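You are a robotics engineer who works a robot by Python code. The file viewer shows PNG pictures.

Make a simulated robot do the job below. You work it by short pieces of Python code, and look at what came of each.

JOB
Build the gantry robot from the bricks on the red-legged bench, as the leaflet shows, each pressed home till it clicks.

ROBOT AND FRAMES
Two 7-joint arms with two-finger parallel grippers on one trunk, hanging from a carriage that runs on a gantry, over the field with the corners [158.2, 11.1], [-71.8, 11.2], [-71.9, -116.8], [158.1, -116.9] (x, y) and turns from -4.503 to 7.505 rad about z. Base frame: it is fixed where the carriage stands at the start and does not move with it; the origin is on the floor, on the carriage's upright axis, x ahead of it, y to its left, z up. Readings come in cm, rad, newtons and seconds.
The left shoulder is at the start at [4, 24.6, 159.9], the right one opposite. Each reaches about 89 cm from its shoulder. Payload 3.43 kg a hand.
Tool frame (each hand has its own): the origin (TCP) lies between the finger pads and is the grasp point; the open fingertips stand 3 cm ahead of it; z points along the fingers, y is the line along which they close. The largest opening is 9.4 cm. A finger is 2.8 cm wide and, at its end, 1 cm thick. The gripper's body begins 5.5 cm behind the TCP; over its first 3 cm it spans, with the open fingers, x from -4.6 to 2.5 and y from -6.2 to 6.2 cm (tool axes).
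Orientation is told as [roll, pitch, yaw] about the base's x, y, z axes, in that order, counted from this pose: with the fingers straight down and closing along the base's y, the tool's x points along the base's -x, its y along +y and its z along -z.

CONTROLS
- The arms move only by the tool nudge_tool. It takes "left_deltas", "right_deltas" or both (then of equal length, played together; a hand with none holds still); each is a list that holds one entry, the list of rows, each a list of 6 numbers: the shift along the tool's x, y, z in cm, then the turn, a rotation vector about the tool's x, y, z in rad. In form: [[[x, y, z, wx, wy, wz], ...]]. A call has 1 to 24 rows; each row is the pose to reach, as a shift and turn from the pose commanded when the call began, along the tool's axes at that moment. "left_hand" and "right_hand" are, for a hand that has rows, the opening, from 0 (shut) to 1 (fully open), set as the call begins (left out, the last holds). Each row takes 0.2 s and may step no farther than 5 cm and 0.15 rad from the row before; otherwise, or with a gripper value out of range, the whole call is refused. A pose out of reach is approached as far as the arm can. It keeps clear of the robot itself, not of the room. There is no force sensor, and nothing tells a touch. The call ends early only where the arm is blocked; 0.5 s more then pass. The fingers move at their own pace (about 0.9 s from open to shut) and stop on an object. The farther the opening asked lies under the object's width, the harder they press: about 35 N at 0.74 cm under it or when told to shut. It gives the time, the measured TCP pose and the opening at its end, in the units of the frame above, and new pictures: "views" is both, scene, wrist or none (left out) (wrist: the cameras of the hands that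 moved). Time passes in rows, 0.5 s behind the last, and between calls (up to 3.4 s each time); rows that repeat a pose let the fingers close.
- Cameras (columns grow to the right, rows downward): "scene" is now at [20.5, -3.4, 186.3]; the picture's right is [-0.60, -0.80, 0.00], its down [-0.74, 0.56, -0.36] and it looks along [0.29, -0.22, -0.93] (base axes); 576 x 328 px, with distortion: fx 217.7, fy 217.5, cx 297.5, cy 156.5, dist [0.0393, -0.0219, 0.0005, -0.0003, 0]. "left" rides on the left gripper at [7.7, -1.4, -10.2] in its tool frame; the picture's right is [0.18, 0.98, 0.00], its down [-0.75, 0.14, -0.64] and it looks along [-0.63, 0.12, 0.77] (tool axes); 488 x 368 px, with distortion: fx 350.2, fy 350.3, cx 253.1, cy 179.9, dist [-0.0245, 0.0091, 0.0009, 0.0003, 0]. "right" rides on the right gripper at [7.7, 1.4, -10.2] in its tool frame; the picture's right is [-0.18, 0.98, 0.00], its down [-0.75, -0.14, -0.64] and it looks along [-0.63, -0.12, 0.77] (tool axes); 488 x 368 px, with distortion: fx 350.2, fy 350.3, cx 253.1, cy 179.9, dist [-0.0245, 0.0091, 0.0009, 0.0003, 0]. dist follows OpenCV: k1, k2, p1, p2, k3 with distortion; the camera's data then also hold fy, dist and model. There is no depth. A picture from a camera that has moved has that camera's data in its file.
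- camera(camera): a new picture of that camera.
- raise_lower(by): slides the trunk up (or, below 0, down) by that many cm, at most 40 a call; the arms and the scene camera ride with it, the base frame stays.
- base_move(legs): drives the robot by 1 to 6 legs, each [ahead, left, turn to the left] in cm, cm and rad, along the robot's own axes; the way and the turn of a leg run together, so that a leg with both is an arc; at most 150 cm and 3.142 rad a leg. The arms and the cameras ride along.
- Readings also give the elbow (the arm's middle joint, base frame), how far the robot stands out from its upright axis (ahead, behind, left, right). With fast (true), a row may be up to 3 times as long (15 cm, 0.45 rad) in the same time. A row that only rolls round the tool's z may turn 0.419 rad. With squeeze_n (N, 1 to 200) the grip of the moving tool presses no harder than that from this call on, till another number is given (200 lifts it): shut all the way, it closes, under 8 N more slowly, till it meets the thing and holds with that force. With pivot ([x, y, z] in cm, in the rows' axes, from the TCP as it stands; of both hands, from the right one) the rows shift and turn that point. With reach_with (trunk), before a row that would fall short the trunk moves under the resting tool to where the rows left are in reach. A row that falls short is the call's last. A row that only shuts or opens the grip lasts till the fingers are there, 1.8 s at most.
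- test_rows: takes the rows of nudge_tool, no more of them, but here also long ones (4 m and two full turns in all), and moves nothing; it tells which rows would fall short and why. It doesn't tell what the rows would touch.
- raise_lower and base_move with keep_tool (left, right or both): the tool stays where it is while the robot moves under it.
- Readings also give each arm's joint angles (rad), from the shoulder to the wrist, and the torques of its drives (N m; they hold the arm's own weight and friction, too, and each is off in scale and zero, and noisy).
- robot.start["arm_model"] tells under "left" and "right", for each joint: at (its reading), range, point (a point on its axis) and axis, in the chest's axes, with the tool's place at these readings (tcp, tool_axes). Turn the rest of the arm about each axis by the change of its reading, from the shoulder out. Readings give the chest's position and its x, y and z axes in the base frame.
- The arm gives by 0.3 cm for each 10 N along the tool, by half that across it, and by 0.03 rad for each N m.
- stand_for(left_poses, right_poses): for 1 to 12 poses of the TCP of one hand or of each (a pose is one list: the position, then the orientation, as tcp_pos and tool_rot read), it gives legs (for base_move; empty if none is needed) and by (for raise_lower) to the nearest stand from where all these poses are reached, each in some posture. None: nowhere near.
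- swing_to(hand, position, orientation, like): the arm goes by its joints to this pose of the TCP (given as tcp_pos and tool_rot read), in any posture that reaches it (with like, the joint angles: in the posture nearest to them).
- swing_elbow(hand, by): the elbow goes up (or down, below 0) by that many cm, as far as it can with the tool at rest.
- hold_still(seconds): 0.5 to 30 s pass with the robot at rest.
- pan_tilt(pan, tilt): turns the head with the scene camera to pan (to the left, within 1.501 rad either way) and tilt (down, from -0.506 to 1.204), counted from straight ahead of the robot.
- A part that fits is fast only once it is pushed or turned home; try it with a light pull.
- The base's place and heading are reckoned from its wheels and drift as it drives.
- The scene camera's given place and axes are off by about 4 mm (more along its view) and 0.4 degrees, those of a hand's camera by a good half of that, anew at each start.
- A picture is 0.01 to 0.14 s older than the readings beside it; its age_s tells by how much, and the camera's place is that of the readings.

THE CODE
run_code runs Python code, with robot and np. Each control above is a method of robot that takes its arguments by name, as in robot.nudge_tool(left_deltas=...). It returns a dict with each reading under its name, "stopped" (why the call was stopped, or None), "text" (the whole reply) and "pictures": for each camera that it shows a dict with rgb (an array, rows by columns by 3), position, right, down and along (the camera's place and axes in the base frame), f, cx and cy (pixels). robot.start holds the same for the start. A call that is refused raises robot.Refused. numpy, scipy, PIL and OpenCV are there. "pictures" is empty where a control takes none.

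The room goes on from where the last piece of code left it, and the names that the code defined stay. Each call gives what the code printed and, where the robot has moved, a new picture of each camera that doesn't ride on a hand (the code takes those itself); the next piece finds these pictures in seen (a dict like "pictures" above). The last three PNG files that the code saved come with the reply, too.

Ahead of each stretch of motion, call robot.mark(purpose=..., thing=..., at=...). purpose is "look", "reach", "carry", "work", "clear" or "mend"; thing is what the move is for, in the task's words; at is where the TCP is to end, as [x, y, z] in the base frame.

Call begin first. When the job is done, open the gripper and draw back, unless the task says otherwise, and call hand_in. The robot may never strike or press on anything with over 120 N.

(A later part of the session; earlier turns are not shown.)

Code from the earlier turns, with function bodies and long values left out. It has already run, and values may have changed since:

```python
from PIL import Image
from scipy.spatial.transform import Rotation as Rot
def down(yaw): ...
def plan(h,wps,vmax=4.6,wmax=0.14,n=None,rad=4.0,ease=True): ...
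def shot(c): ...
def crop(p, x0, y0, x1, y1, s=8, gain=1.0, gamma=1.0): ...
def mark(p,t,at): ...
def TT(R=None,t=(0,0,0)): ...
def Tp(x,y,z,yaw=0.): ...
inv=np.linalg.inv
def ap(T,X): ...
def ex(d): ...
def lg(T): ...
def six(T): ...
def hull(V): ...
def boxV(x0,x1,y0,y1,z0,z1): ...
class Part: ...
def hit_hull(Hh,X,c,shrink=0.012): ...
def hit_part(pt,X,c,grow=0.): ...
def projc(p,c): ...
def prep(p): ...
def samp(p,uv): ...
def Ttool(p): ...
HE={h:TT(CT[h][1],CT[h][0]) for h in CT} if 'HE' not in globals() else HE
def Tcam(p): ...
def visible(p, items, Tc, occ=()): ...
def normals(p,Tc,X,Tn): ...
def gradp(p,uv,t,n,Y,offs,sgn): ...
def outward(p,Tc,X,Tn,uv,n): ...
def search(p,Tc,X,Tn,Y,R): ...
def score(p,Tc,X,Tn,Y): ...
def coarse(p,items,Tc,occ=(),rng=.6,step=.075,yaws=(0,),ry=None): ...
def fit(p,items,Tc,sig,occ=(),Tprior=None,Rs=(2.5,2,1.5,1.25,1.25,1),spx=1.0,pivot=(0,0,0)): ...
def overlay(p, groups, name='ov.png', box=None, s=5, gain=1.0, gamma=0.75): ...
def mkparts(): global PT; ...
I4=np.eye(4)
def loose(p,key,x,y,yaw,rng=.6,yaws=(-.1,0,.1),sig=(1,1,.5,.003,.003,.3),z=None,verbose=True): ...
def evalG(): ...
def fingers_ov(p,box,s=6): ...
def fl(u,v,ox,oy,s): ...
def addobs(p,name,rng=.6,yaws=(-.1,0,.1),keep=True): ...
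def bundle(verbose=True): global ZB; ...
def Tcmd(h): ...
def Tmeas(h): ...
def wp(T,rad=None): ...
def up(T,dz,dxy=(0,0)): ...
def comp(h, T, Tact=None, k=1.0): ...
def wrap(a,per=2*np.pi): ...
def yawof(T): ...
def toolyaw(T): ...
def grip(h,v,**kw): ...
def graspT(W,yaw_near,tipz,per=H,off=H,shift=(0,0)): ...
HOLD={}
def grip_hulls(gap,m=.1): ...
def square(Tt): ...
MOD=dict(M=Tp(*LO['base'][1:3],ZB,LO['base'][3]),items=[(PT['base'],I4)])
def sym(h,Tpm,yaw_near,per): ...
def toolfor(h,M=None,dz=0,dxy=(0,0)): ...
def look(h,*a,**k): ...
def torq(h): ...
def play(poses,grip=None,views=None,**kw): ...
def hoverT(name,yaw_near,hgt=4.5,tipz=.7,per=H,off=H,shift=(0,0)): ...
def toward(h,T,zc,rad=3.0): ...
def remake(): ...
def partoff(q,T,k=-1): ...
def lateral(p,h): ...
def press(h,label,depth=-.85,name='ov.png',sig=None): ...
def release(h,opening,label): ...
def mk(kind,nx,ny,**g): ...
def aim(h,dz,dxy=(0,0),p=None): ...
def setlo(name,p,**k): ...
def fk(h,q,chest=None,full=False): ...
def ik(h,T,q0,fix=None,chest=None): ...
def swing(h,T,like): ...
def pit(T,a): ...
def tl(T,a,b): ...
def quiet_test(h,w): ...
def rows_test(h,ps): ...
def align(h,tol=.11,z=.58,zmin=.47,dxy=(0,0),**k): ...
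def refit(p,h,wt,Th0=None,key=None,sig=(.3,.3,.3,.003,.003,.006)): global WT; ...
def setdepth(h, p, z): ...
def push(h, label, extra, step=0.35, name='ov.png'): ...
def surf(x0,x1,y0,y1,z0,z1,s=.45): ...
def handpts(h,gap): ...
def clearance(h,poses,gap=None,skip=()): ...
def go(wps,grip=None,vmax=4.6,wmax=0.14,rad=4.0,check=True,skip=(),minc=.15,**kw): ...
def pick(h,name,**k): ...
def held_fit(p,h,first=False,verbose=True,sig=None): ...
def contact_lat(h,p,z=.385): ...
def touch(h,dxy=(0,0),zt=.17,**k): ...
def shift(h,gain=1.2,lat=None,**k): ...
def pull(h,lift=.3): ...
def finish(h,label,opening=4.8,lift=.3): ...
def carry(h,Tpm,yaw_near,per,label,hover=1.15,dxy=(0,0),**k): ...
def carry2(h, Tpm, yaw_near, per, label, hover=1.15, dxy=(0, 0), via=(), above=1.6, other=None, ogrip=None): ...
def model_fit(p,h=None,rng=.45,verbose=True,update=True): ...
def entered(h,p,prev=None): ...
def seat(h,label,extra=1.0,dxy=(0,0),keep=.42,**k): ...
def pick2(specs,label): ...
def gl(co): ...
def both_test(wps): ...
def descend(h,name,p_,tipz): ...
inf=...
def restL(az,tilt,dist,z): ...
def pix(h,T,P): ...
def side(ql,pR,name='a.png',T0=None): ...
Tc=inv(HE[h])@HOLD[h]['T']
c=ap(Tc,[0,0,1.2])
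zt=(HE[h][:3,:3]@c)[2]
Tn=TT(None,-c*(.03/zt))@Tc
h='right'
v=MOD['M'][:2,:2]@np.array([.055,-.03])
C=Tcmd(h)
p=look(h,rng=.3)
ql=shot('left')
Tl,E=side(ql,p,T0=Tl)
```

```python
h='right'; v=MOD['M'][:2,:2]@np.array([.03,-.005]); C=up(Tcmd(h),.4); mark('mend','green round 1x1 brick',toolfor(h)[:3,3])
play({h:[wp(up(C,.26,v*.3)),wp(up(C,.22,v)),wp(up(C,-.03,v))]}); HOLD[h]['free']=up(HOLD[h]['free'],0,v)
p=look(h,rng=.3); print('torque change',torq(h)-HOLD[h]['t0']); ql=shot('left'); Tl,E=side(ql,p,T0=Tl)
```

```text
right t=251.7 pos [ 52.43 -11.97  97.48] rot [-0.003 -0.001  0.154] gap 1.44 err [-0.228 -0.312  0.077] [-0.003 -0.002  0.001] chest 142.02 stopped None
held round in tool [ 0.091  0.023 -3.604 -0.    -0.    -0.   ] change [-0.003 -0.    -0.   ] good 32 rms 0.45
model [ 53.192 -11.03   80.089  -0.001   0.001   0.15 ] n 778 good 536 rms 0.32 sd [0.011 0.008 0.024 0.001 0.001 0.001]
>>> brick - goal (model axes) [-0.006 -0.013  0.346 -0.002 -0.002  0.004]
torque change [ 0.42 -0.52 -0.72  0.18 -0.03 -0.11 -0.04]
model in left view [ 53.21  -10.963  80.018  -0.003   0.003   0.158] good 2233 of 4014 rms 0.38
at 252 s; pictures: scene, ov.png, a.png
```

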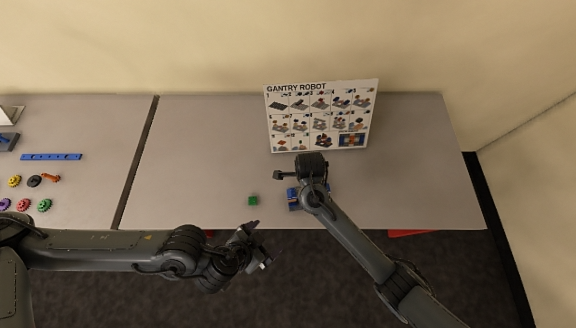

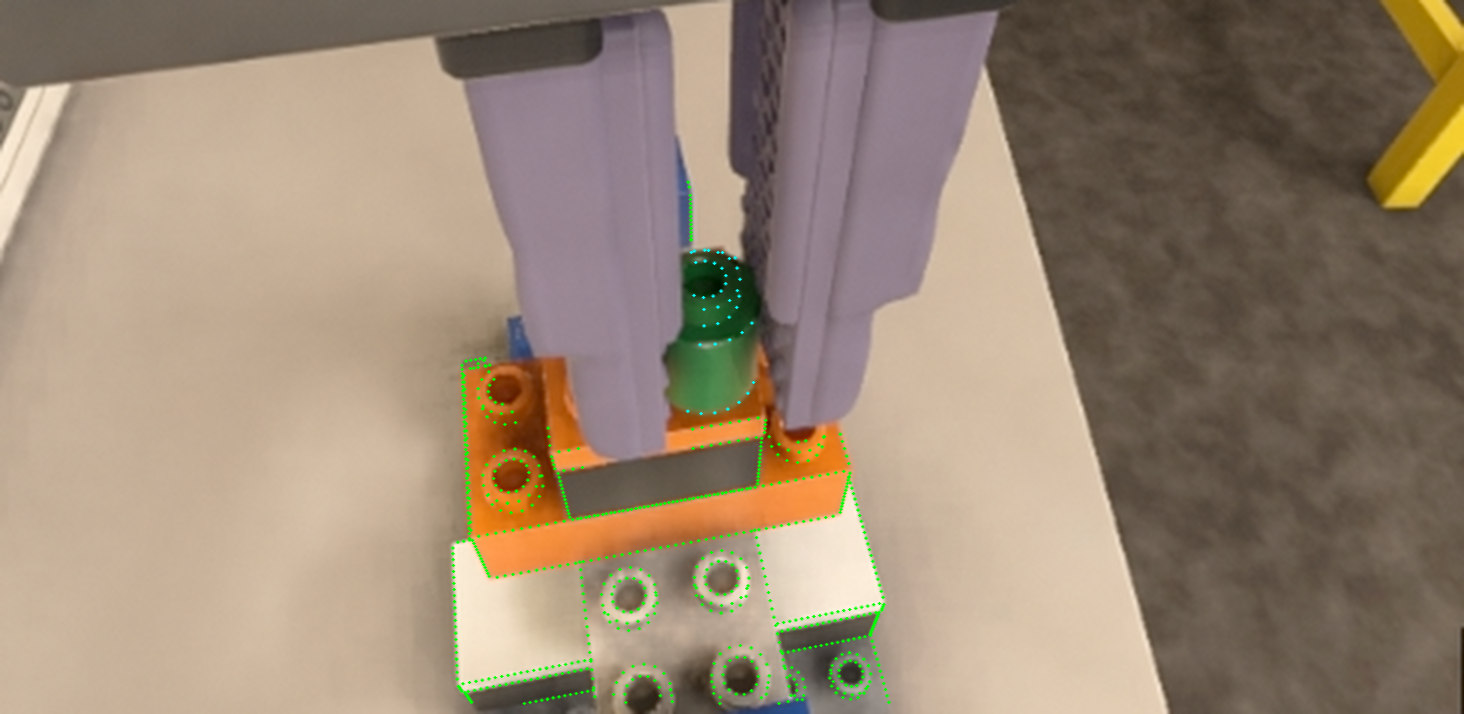

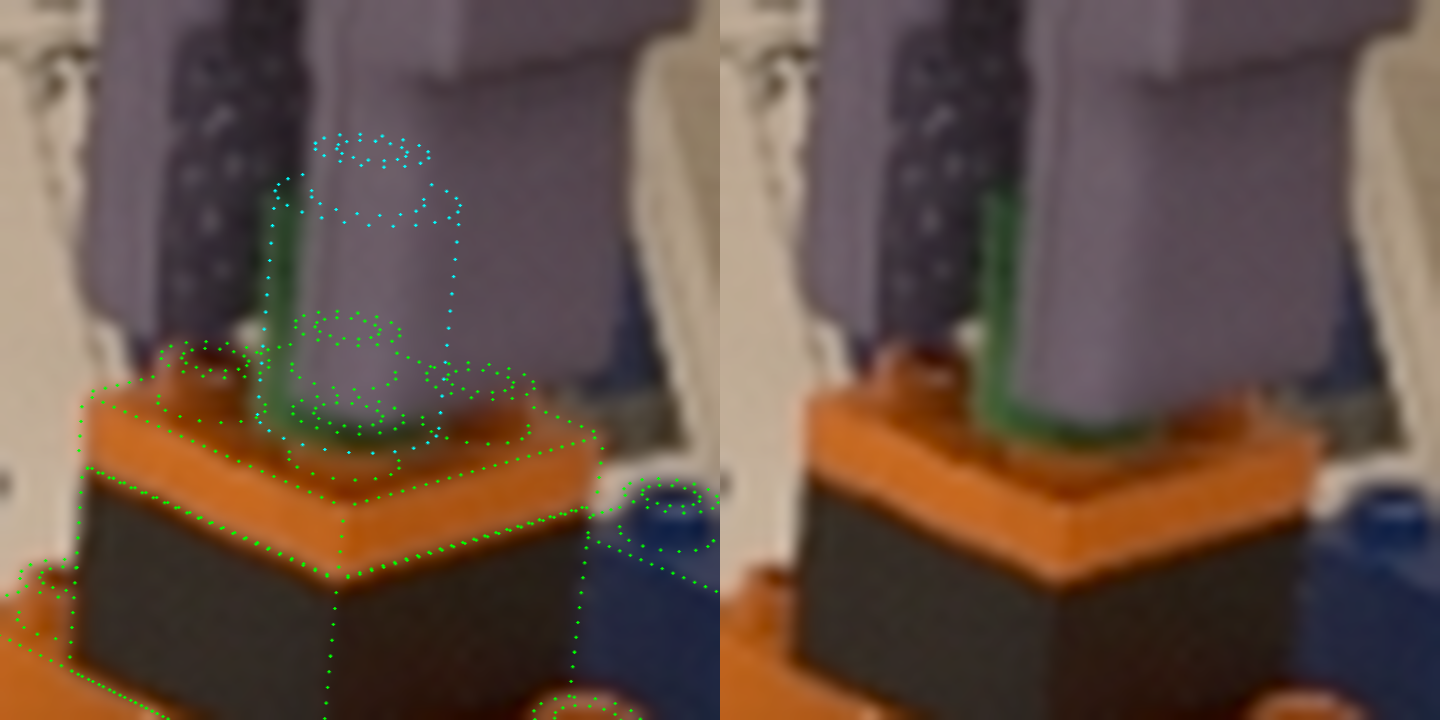

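```python
p=push('right','green round 1x1 brick',.85,step=.3); ql=shot('left'); Tl,E=side(ql,p,T0=Tl)
```

```text
right t=252.5 pos [ 52.48 -11.88  97.26] rot [-0.005 -0.001  0.154] gap 1.44 err [-0.178 -0.222  0.707] [-0.005 -0.003  0.001] chest 142.05 stopped None
held round in tool [ 0.097  0.024 -3.605 -0.    -0.001 -0.   ] change [ 0.006  0.002 -0.001] good 30 rms 0.47
model [ 53.247 -10.967  80.229  -0.002   0.001   0.15 ] n 786 good 541 rms 0.31 sd [0.01  0.007 0.023 0.001 0.001 0.001]
>>> brick - goal (model axes) [-0.009 -0.006 -0.017 -0.003 -0.003  0.003]
torque change [-2.49  1.33  0.19 -4.44 -0.06  0.78 -0.03]
model in left view [ 53.223 -10.962  79.992  -0.004   0.003   0.157] good 2210 of 4020 rms 0.39
at 253 s; pictures: scene, ov.png, a.png
```

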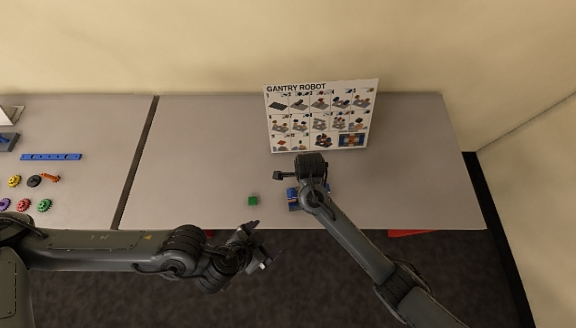

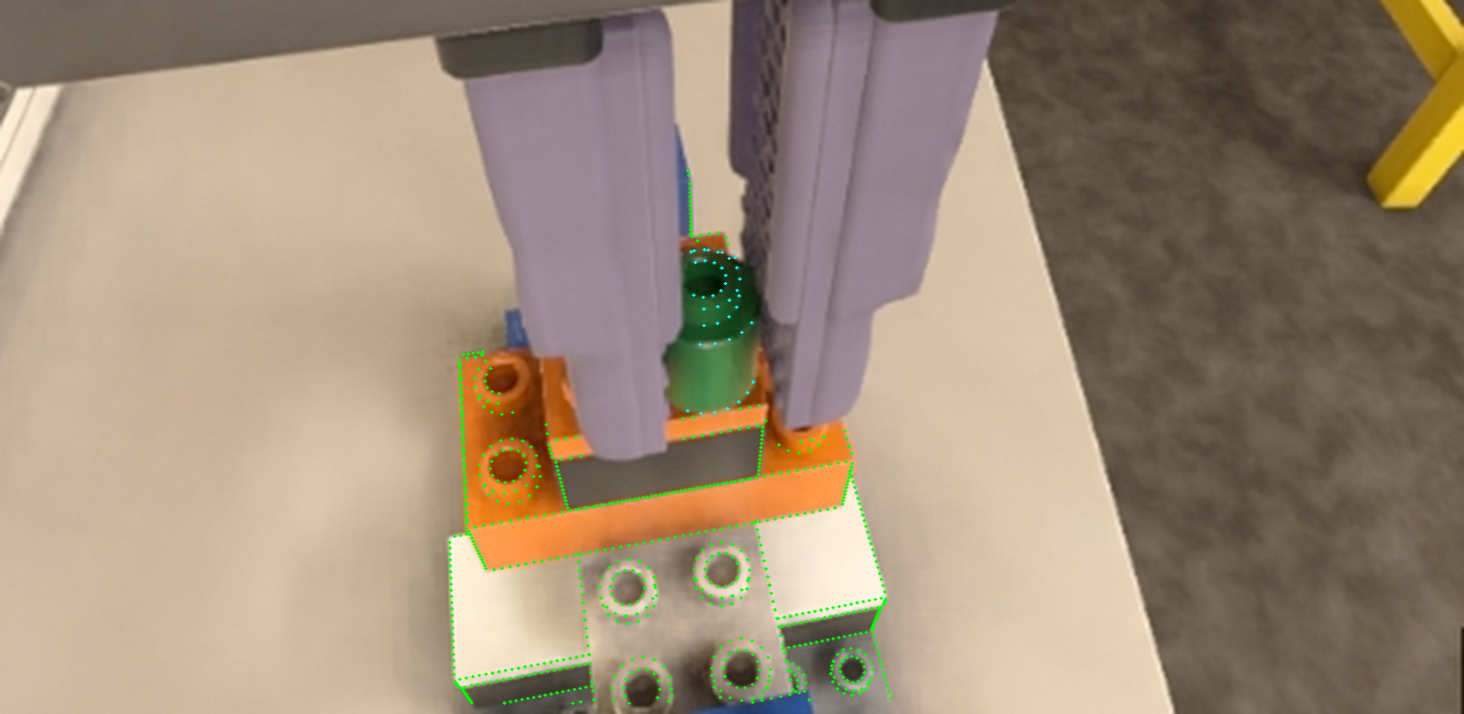

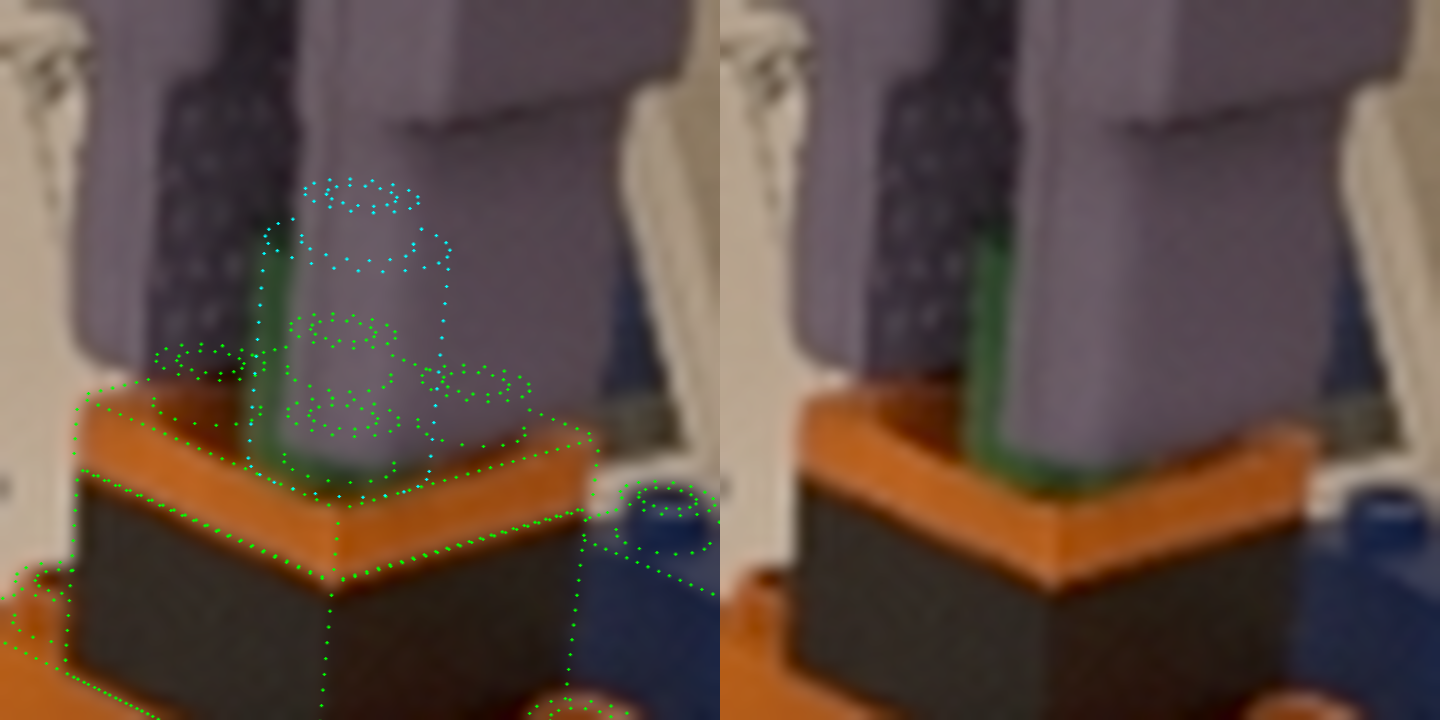

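```python
h='right'; HOLD[h]['free']=up(HOLD[h]['free'],-.15); Tl0=Tl.copy(); Tm0=HOLD[h]['p']['Tm'].copy()
ok=pull(h,.2); print('torque change',torq(h)-HOLD[h]['t0'])
pq=HOLD[h]['pq']; pq['Th']=HOLD[h]['T'].copy(); ql=shot('left'); Tl,E=side(ql,pq,T0=Tl); print('model moved, as the left camera sees it',lg(inv(Tl0)@Tl))
```

```text
right t=253.3 pos [ 52.42 -11.88  97.24] rot [-0.005 -0.001  0.154] gap 1.44 err [-0.238 -0.222 -0.043] [-0.005 -0.003  0.001] chest 142.0 stopped None
PULL: hand rose -0.02 brick - goal [-0.001 -0.012 -0.03   0.003 -0.006  0.001] good 514 of 541 HOLDS
torque change [ 1.81 -0.97 -0.15  0.49 -0.13 -0.09 -0.05]
model in left view [ 53.167 -11.136  80.124  -0.013   0.008   0.159] good 2223 of 4004 rms 0.38
model moved, as the left camera sees it [-0.029 -0.142  0.121 -0.008  0.005  0.002]
at 253 s; pictures: scene, a.png
```

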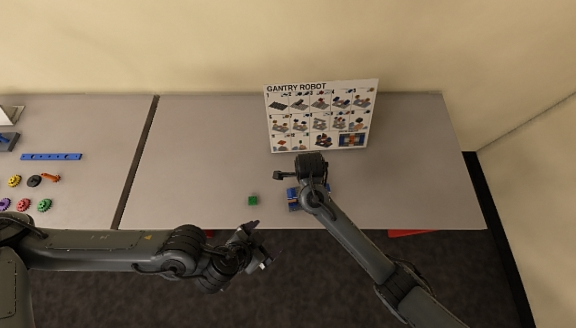

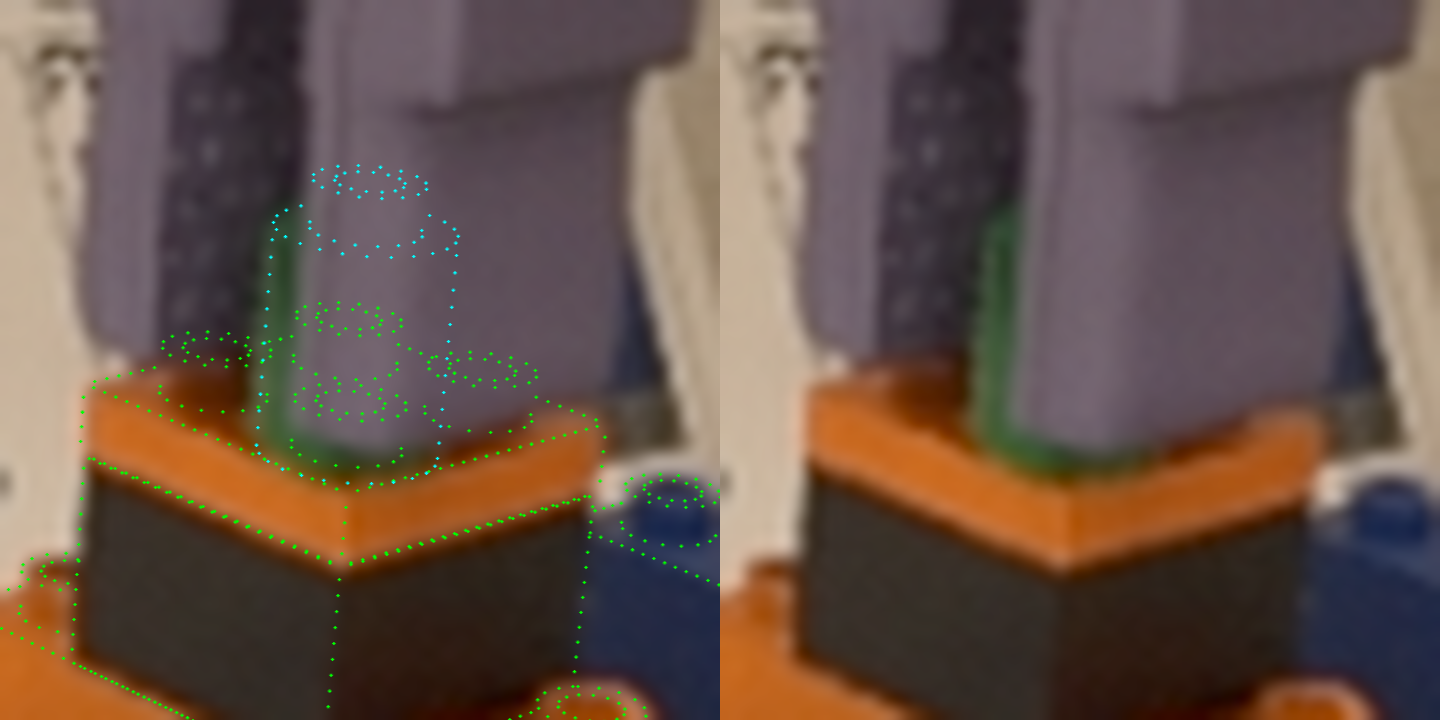

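```python
h='right'; play({h:[wp(up(HOLD[h]['free'],-.07))]})
q=release(h,3.6,'green round 1x1 brick')
A=Tcmd(h); TR=TT(down(.155),[74,-20,102.5]); w=[wp(up(A,100.6-A[2,3]),1.5),wp(TR)]
mark('clear','gantry robot model',TR[:3,3]); r_=go({h:w},grip={h:1.0})
ql=shot('left'); ql['margin']=.12; Tl,inf=fit(ql,MOD['items'],Tl0,(.6,.6,.6,.015,.015,.03)); print(six(Tcam(ql)@Tl),inf['good'],inf['rms'])
a_=overlay(ql,[(MOD['items'],Tl,())],None,(130,140,310,350),5); b_=overlay(ql,[],None,(130,140,310,350),5); Image.fromarray(np.hstack([a_,b_])).save('a.png')
```

```text
right t=253.7 pos [ 52.43 -11.89  97.18] rot [-0.005 -0.001  0.154] gap 1.44 err [-0.228 -0.232  0.167] [-0.005 -0.003  0.001] chest 142.02 stopped None
right t=254.5 pos [ 52.42 -11.85  97.  ] rot [-0.005 -0.001  0.154] gap 3.63 err [-0.238 -0.192 -0.013] [-0.005 -0.003  0.001] chest 142.02 stopped None
released; model [ 53.17  -10.924  80.093  -0.001   0.001   0.152] good 732 rms 0.38 | part offset [-0.078  0.016  0.098  0.    -0.    -0.   ] rms 0.48
  clearance right [('model19', (0.71, 0.2)), ('model20', (1.02, 0.6)), ('model18', (1.35, 0.2))]
Traceback (most recent call last):
  File "code125", line 4, in <module>
    mark('clear','gantry robot model',TR[:3,3]); r_=go({h:w},grip={h:1.0})
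                                                    ~~^^^^^^^^^^^^^^^^^^^^
  File "code54", line 39, in go
    if 'every row is in reach' not in t['text']: raise RuntimeError('not moved: '+t['text'])
                                                 ^^^^^^^^^^^^^^^^^^^^^^^^^^^^^^^^^^^^^^^^^^^
RuntimeError: not moved: right hand would fall short: row 4, 5, 6, 7 (row 4: joint 6 at its end (1 is at the shoulder); short by 2.0 cm and 0.0 rad; another posture of the arm reaches the last pose; with reach_with the robot looks for a place from which the rows are in reach)
at 255 s; pictures: scene, rel.png
```

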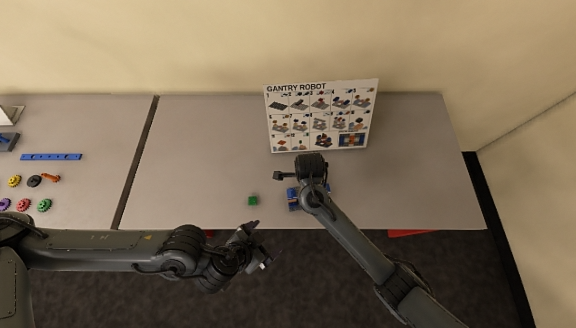

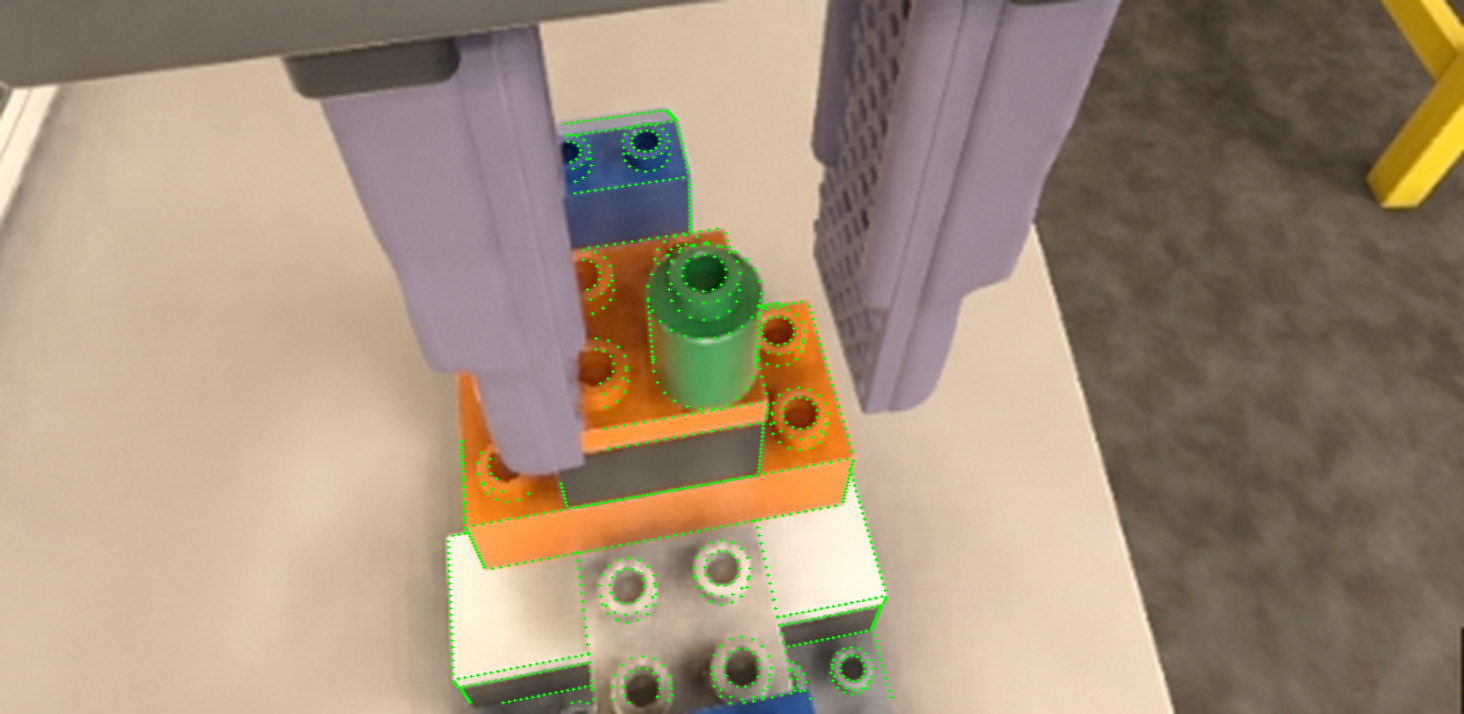

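```python
h='right'; A=Tcmd(h); cands=[]
for pos,tilt in (([70,-24,105],.35),([72,-22,104],.45),([74,-18,103],.4)):
    R=Rot.from_rotvec(np.array([np.cos(.35),np.sin(.35),0])*tilt).as_matrix()@down(.155)
    TR=TT(R,pos); w=[wp(up(A,100.6-A[2,3]),1.5),wp(TR)]; cands.append((TR,w))
    print(pos,tilt,'fingers point',R[:,2],quiet_test(h,w),clearance(h,plan(h,w),None,()))
```

```text
[70, -24, 105] 0.35 fingers point [-0.118  0.322 -0.939] ('every row is in reach', 7) [('model19', (0.69, 0.2)), ('model20', (1.03, 0.6)), ('model18', (1.33, 0.2))]
[72, -22, 104] 0.45 fingers point [-0.149  0.409 -0.9  ] ('every row is in reach', 7) [('model19', (0.7, 0.2)), ('model20', (1.03, 0.6)), ('model18', (1.34, 0.2))]
[74, -18, 103] 0.4 fingers point [-0.134  0.366 -0.921] ('every row is in reach', 7) [('model19', (0.7, 0.2)), ('model20', (1.03, 0.6)), ('model18', (1.34, 0.2))]
at 255 s; pictures: scene
```

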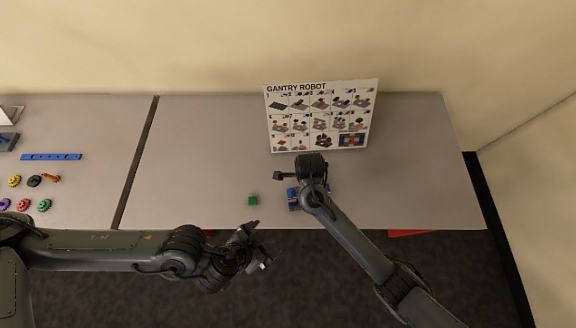

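```python
TR,w=cands[1]; mark('clear','gantry robot model',TR[:3,3]); r_=go({'right':w},grip={'right':1.0})
ql=shot('left'); ql['margin']=.12; Tl,inf=fit(ql,MOD['items'],Tl0,(.6,.6,.6,.015,.015,.03)); print(six(Tcam(ql)@Tl),inf['good'],inf['rms'])
a_=overlay(ql,[(MOD['items'],Tl,())],None,(130,140,310,350),5); b_=overlay(ql,[],None,(130,140,310,350),5); Image.fromarray(np.hstack([a_,b_])).save('a.png')
S=shot('scene'); Image.fromarray(S['rgb']).crop((120,60,500,260)).resize((1520,800),Image.LANCZOS).save('scene.png'); print(len(MOD['items']))
```

```text
clearance right [('model19', (0.7, 0.2)), ('model20', (1.03, 0.6)), ('model18', (1.34, 0.2))]
right t=256.5 pos [ 71.79 -22.24 104.2 ] rot [0.441 0.085 0.174] gap 9.38 err [-0.21 -0.24  0.2 ] [-0.002  0.     0.   ] chest 141.98 stopped None
[ 53.141 -11.135  79.926  -0.008   0.005   0.158] 2315.4381063206483 0.3764407509547651
21
at 256 s; pictures: scene, a.png, scene.png
```

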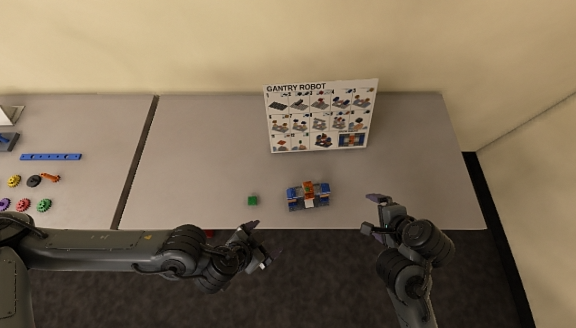

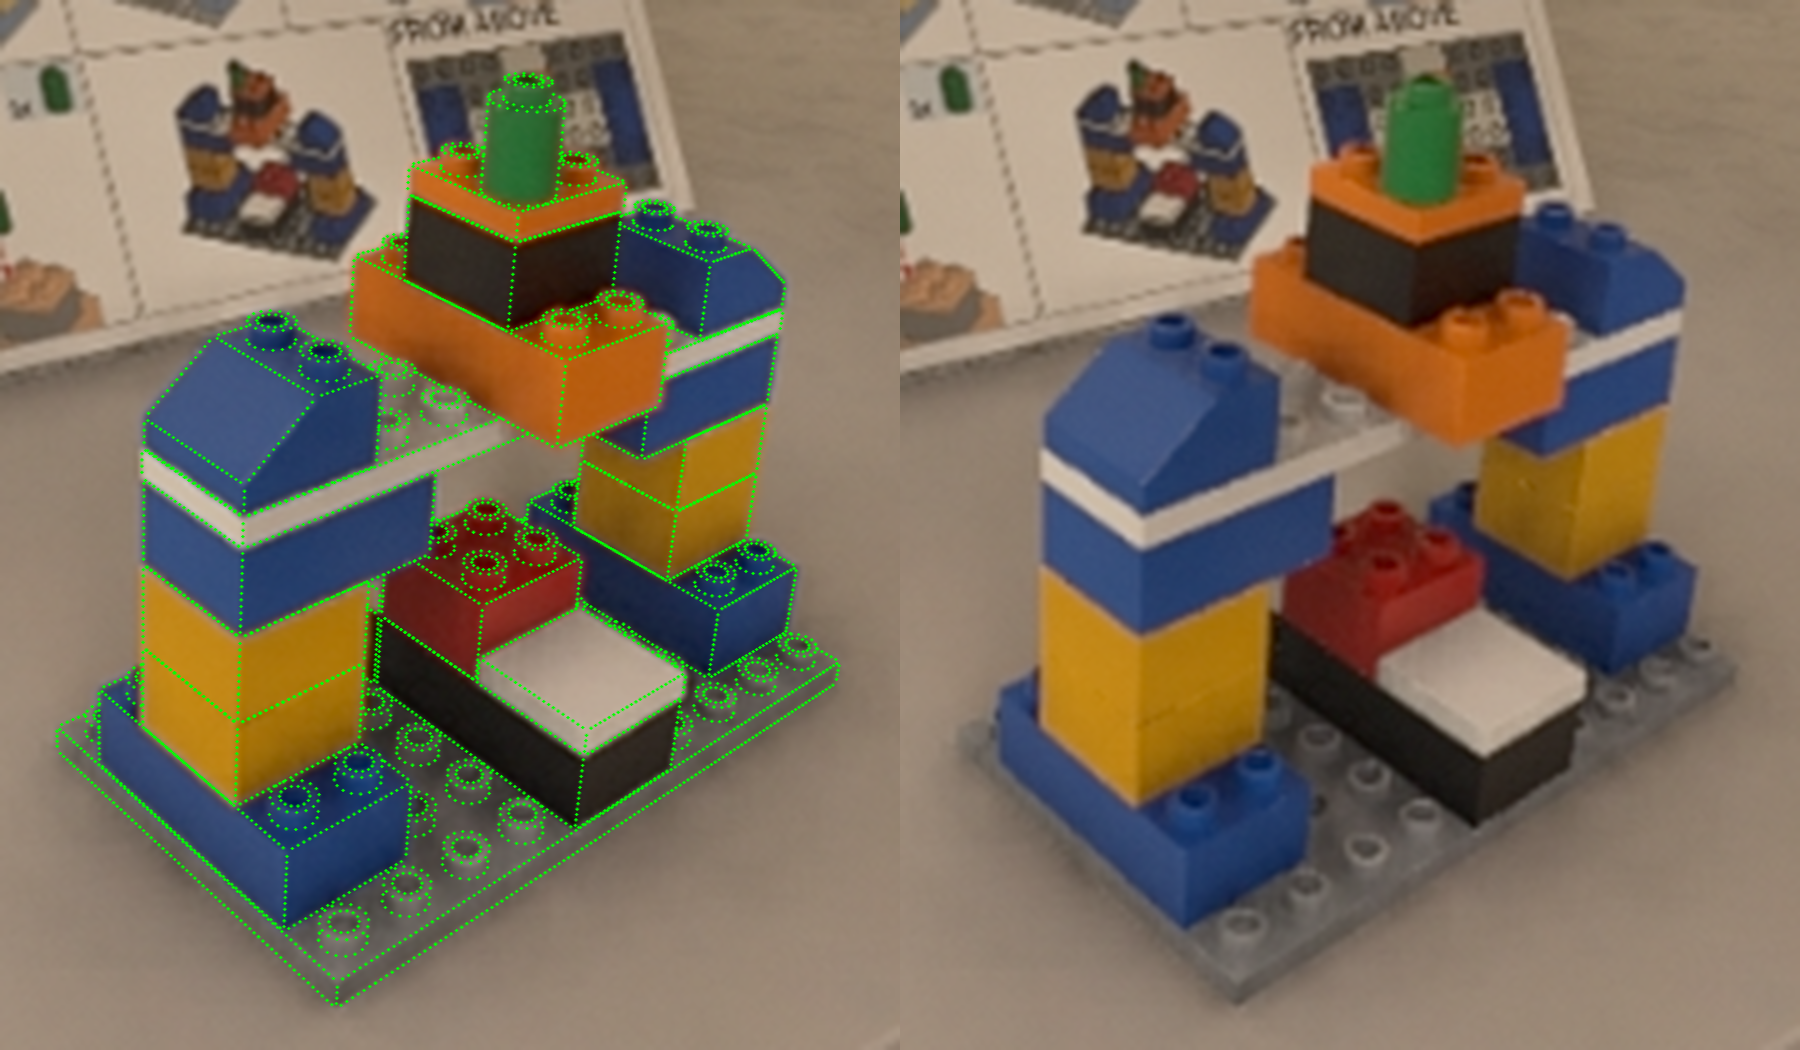

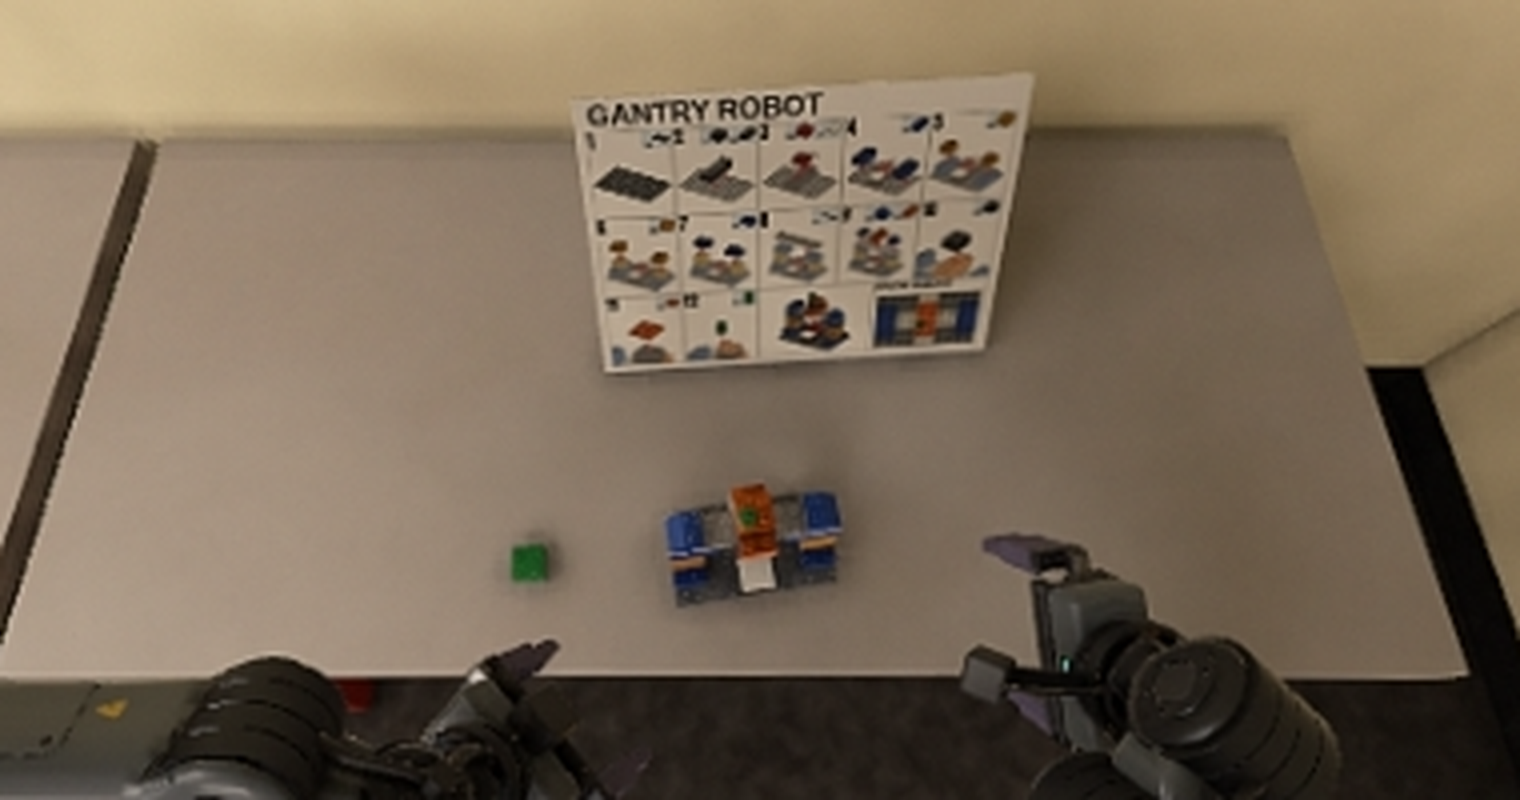

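Request:
hand_in()

```text
Handed in.
```

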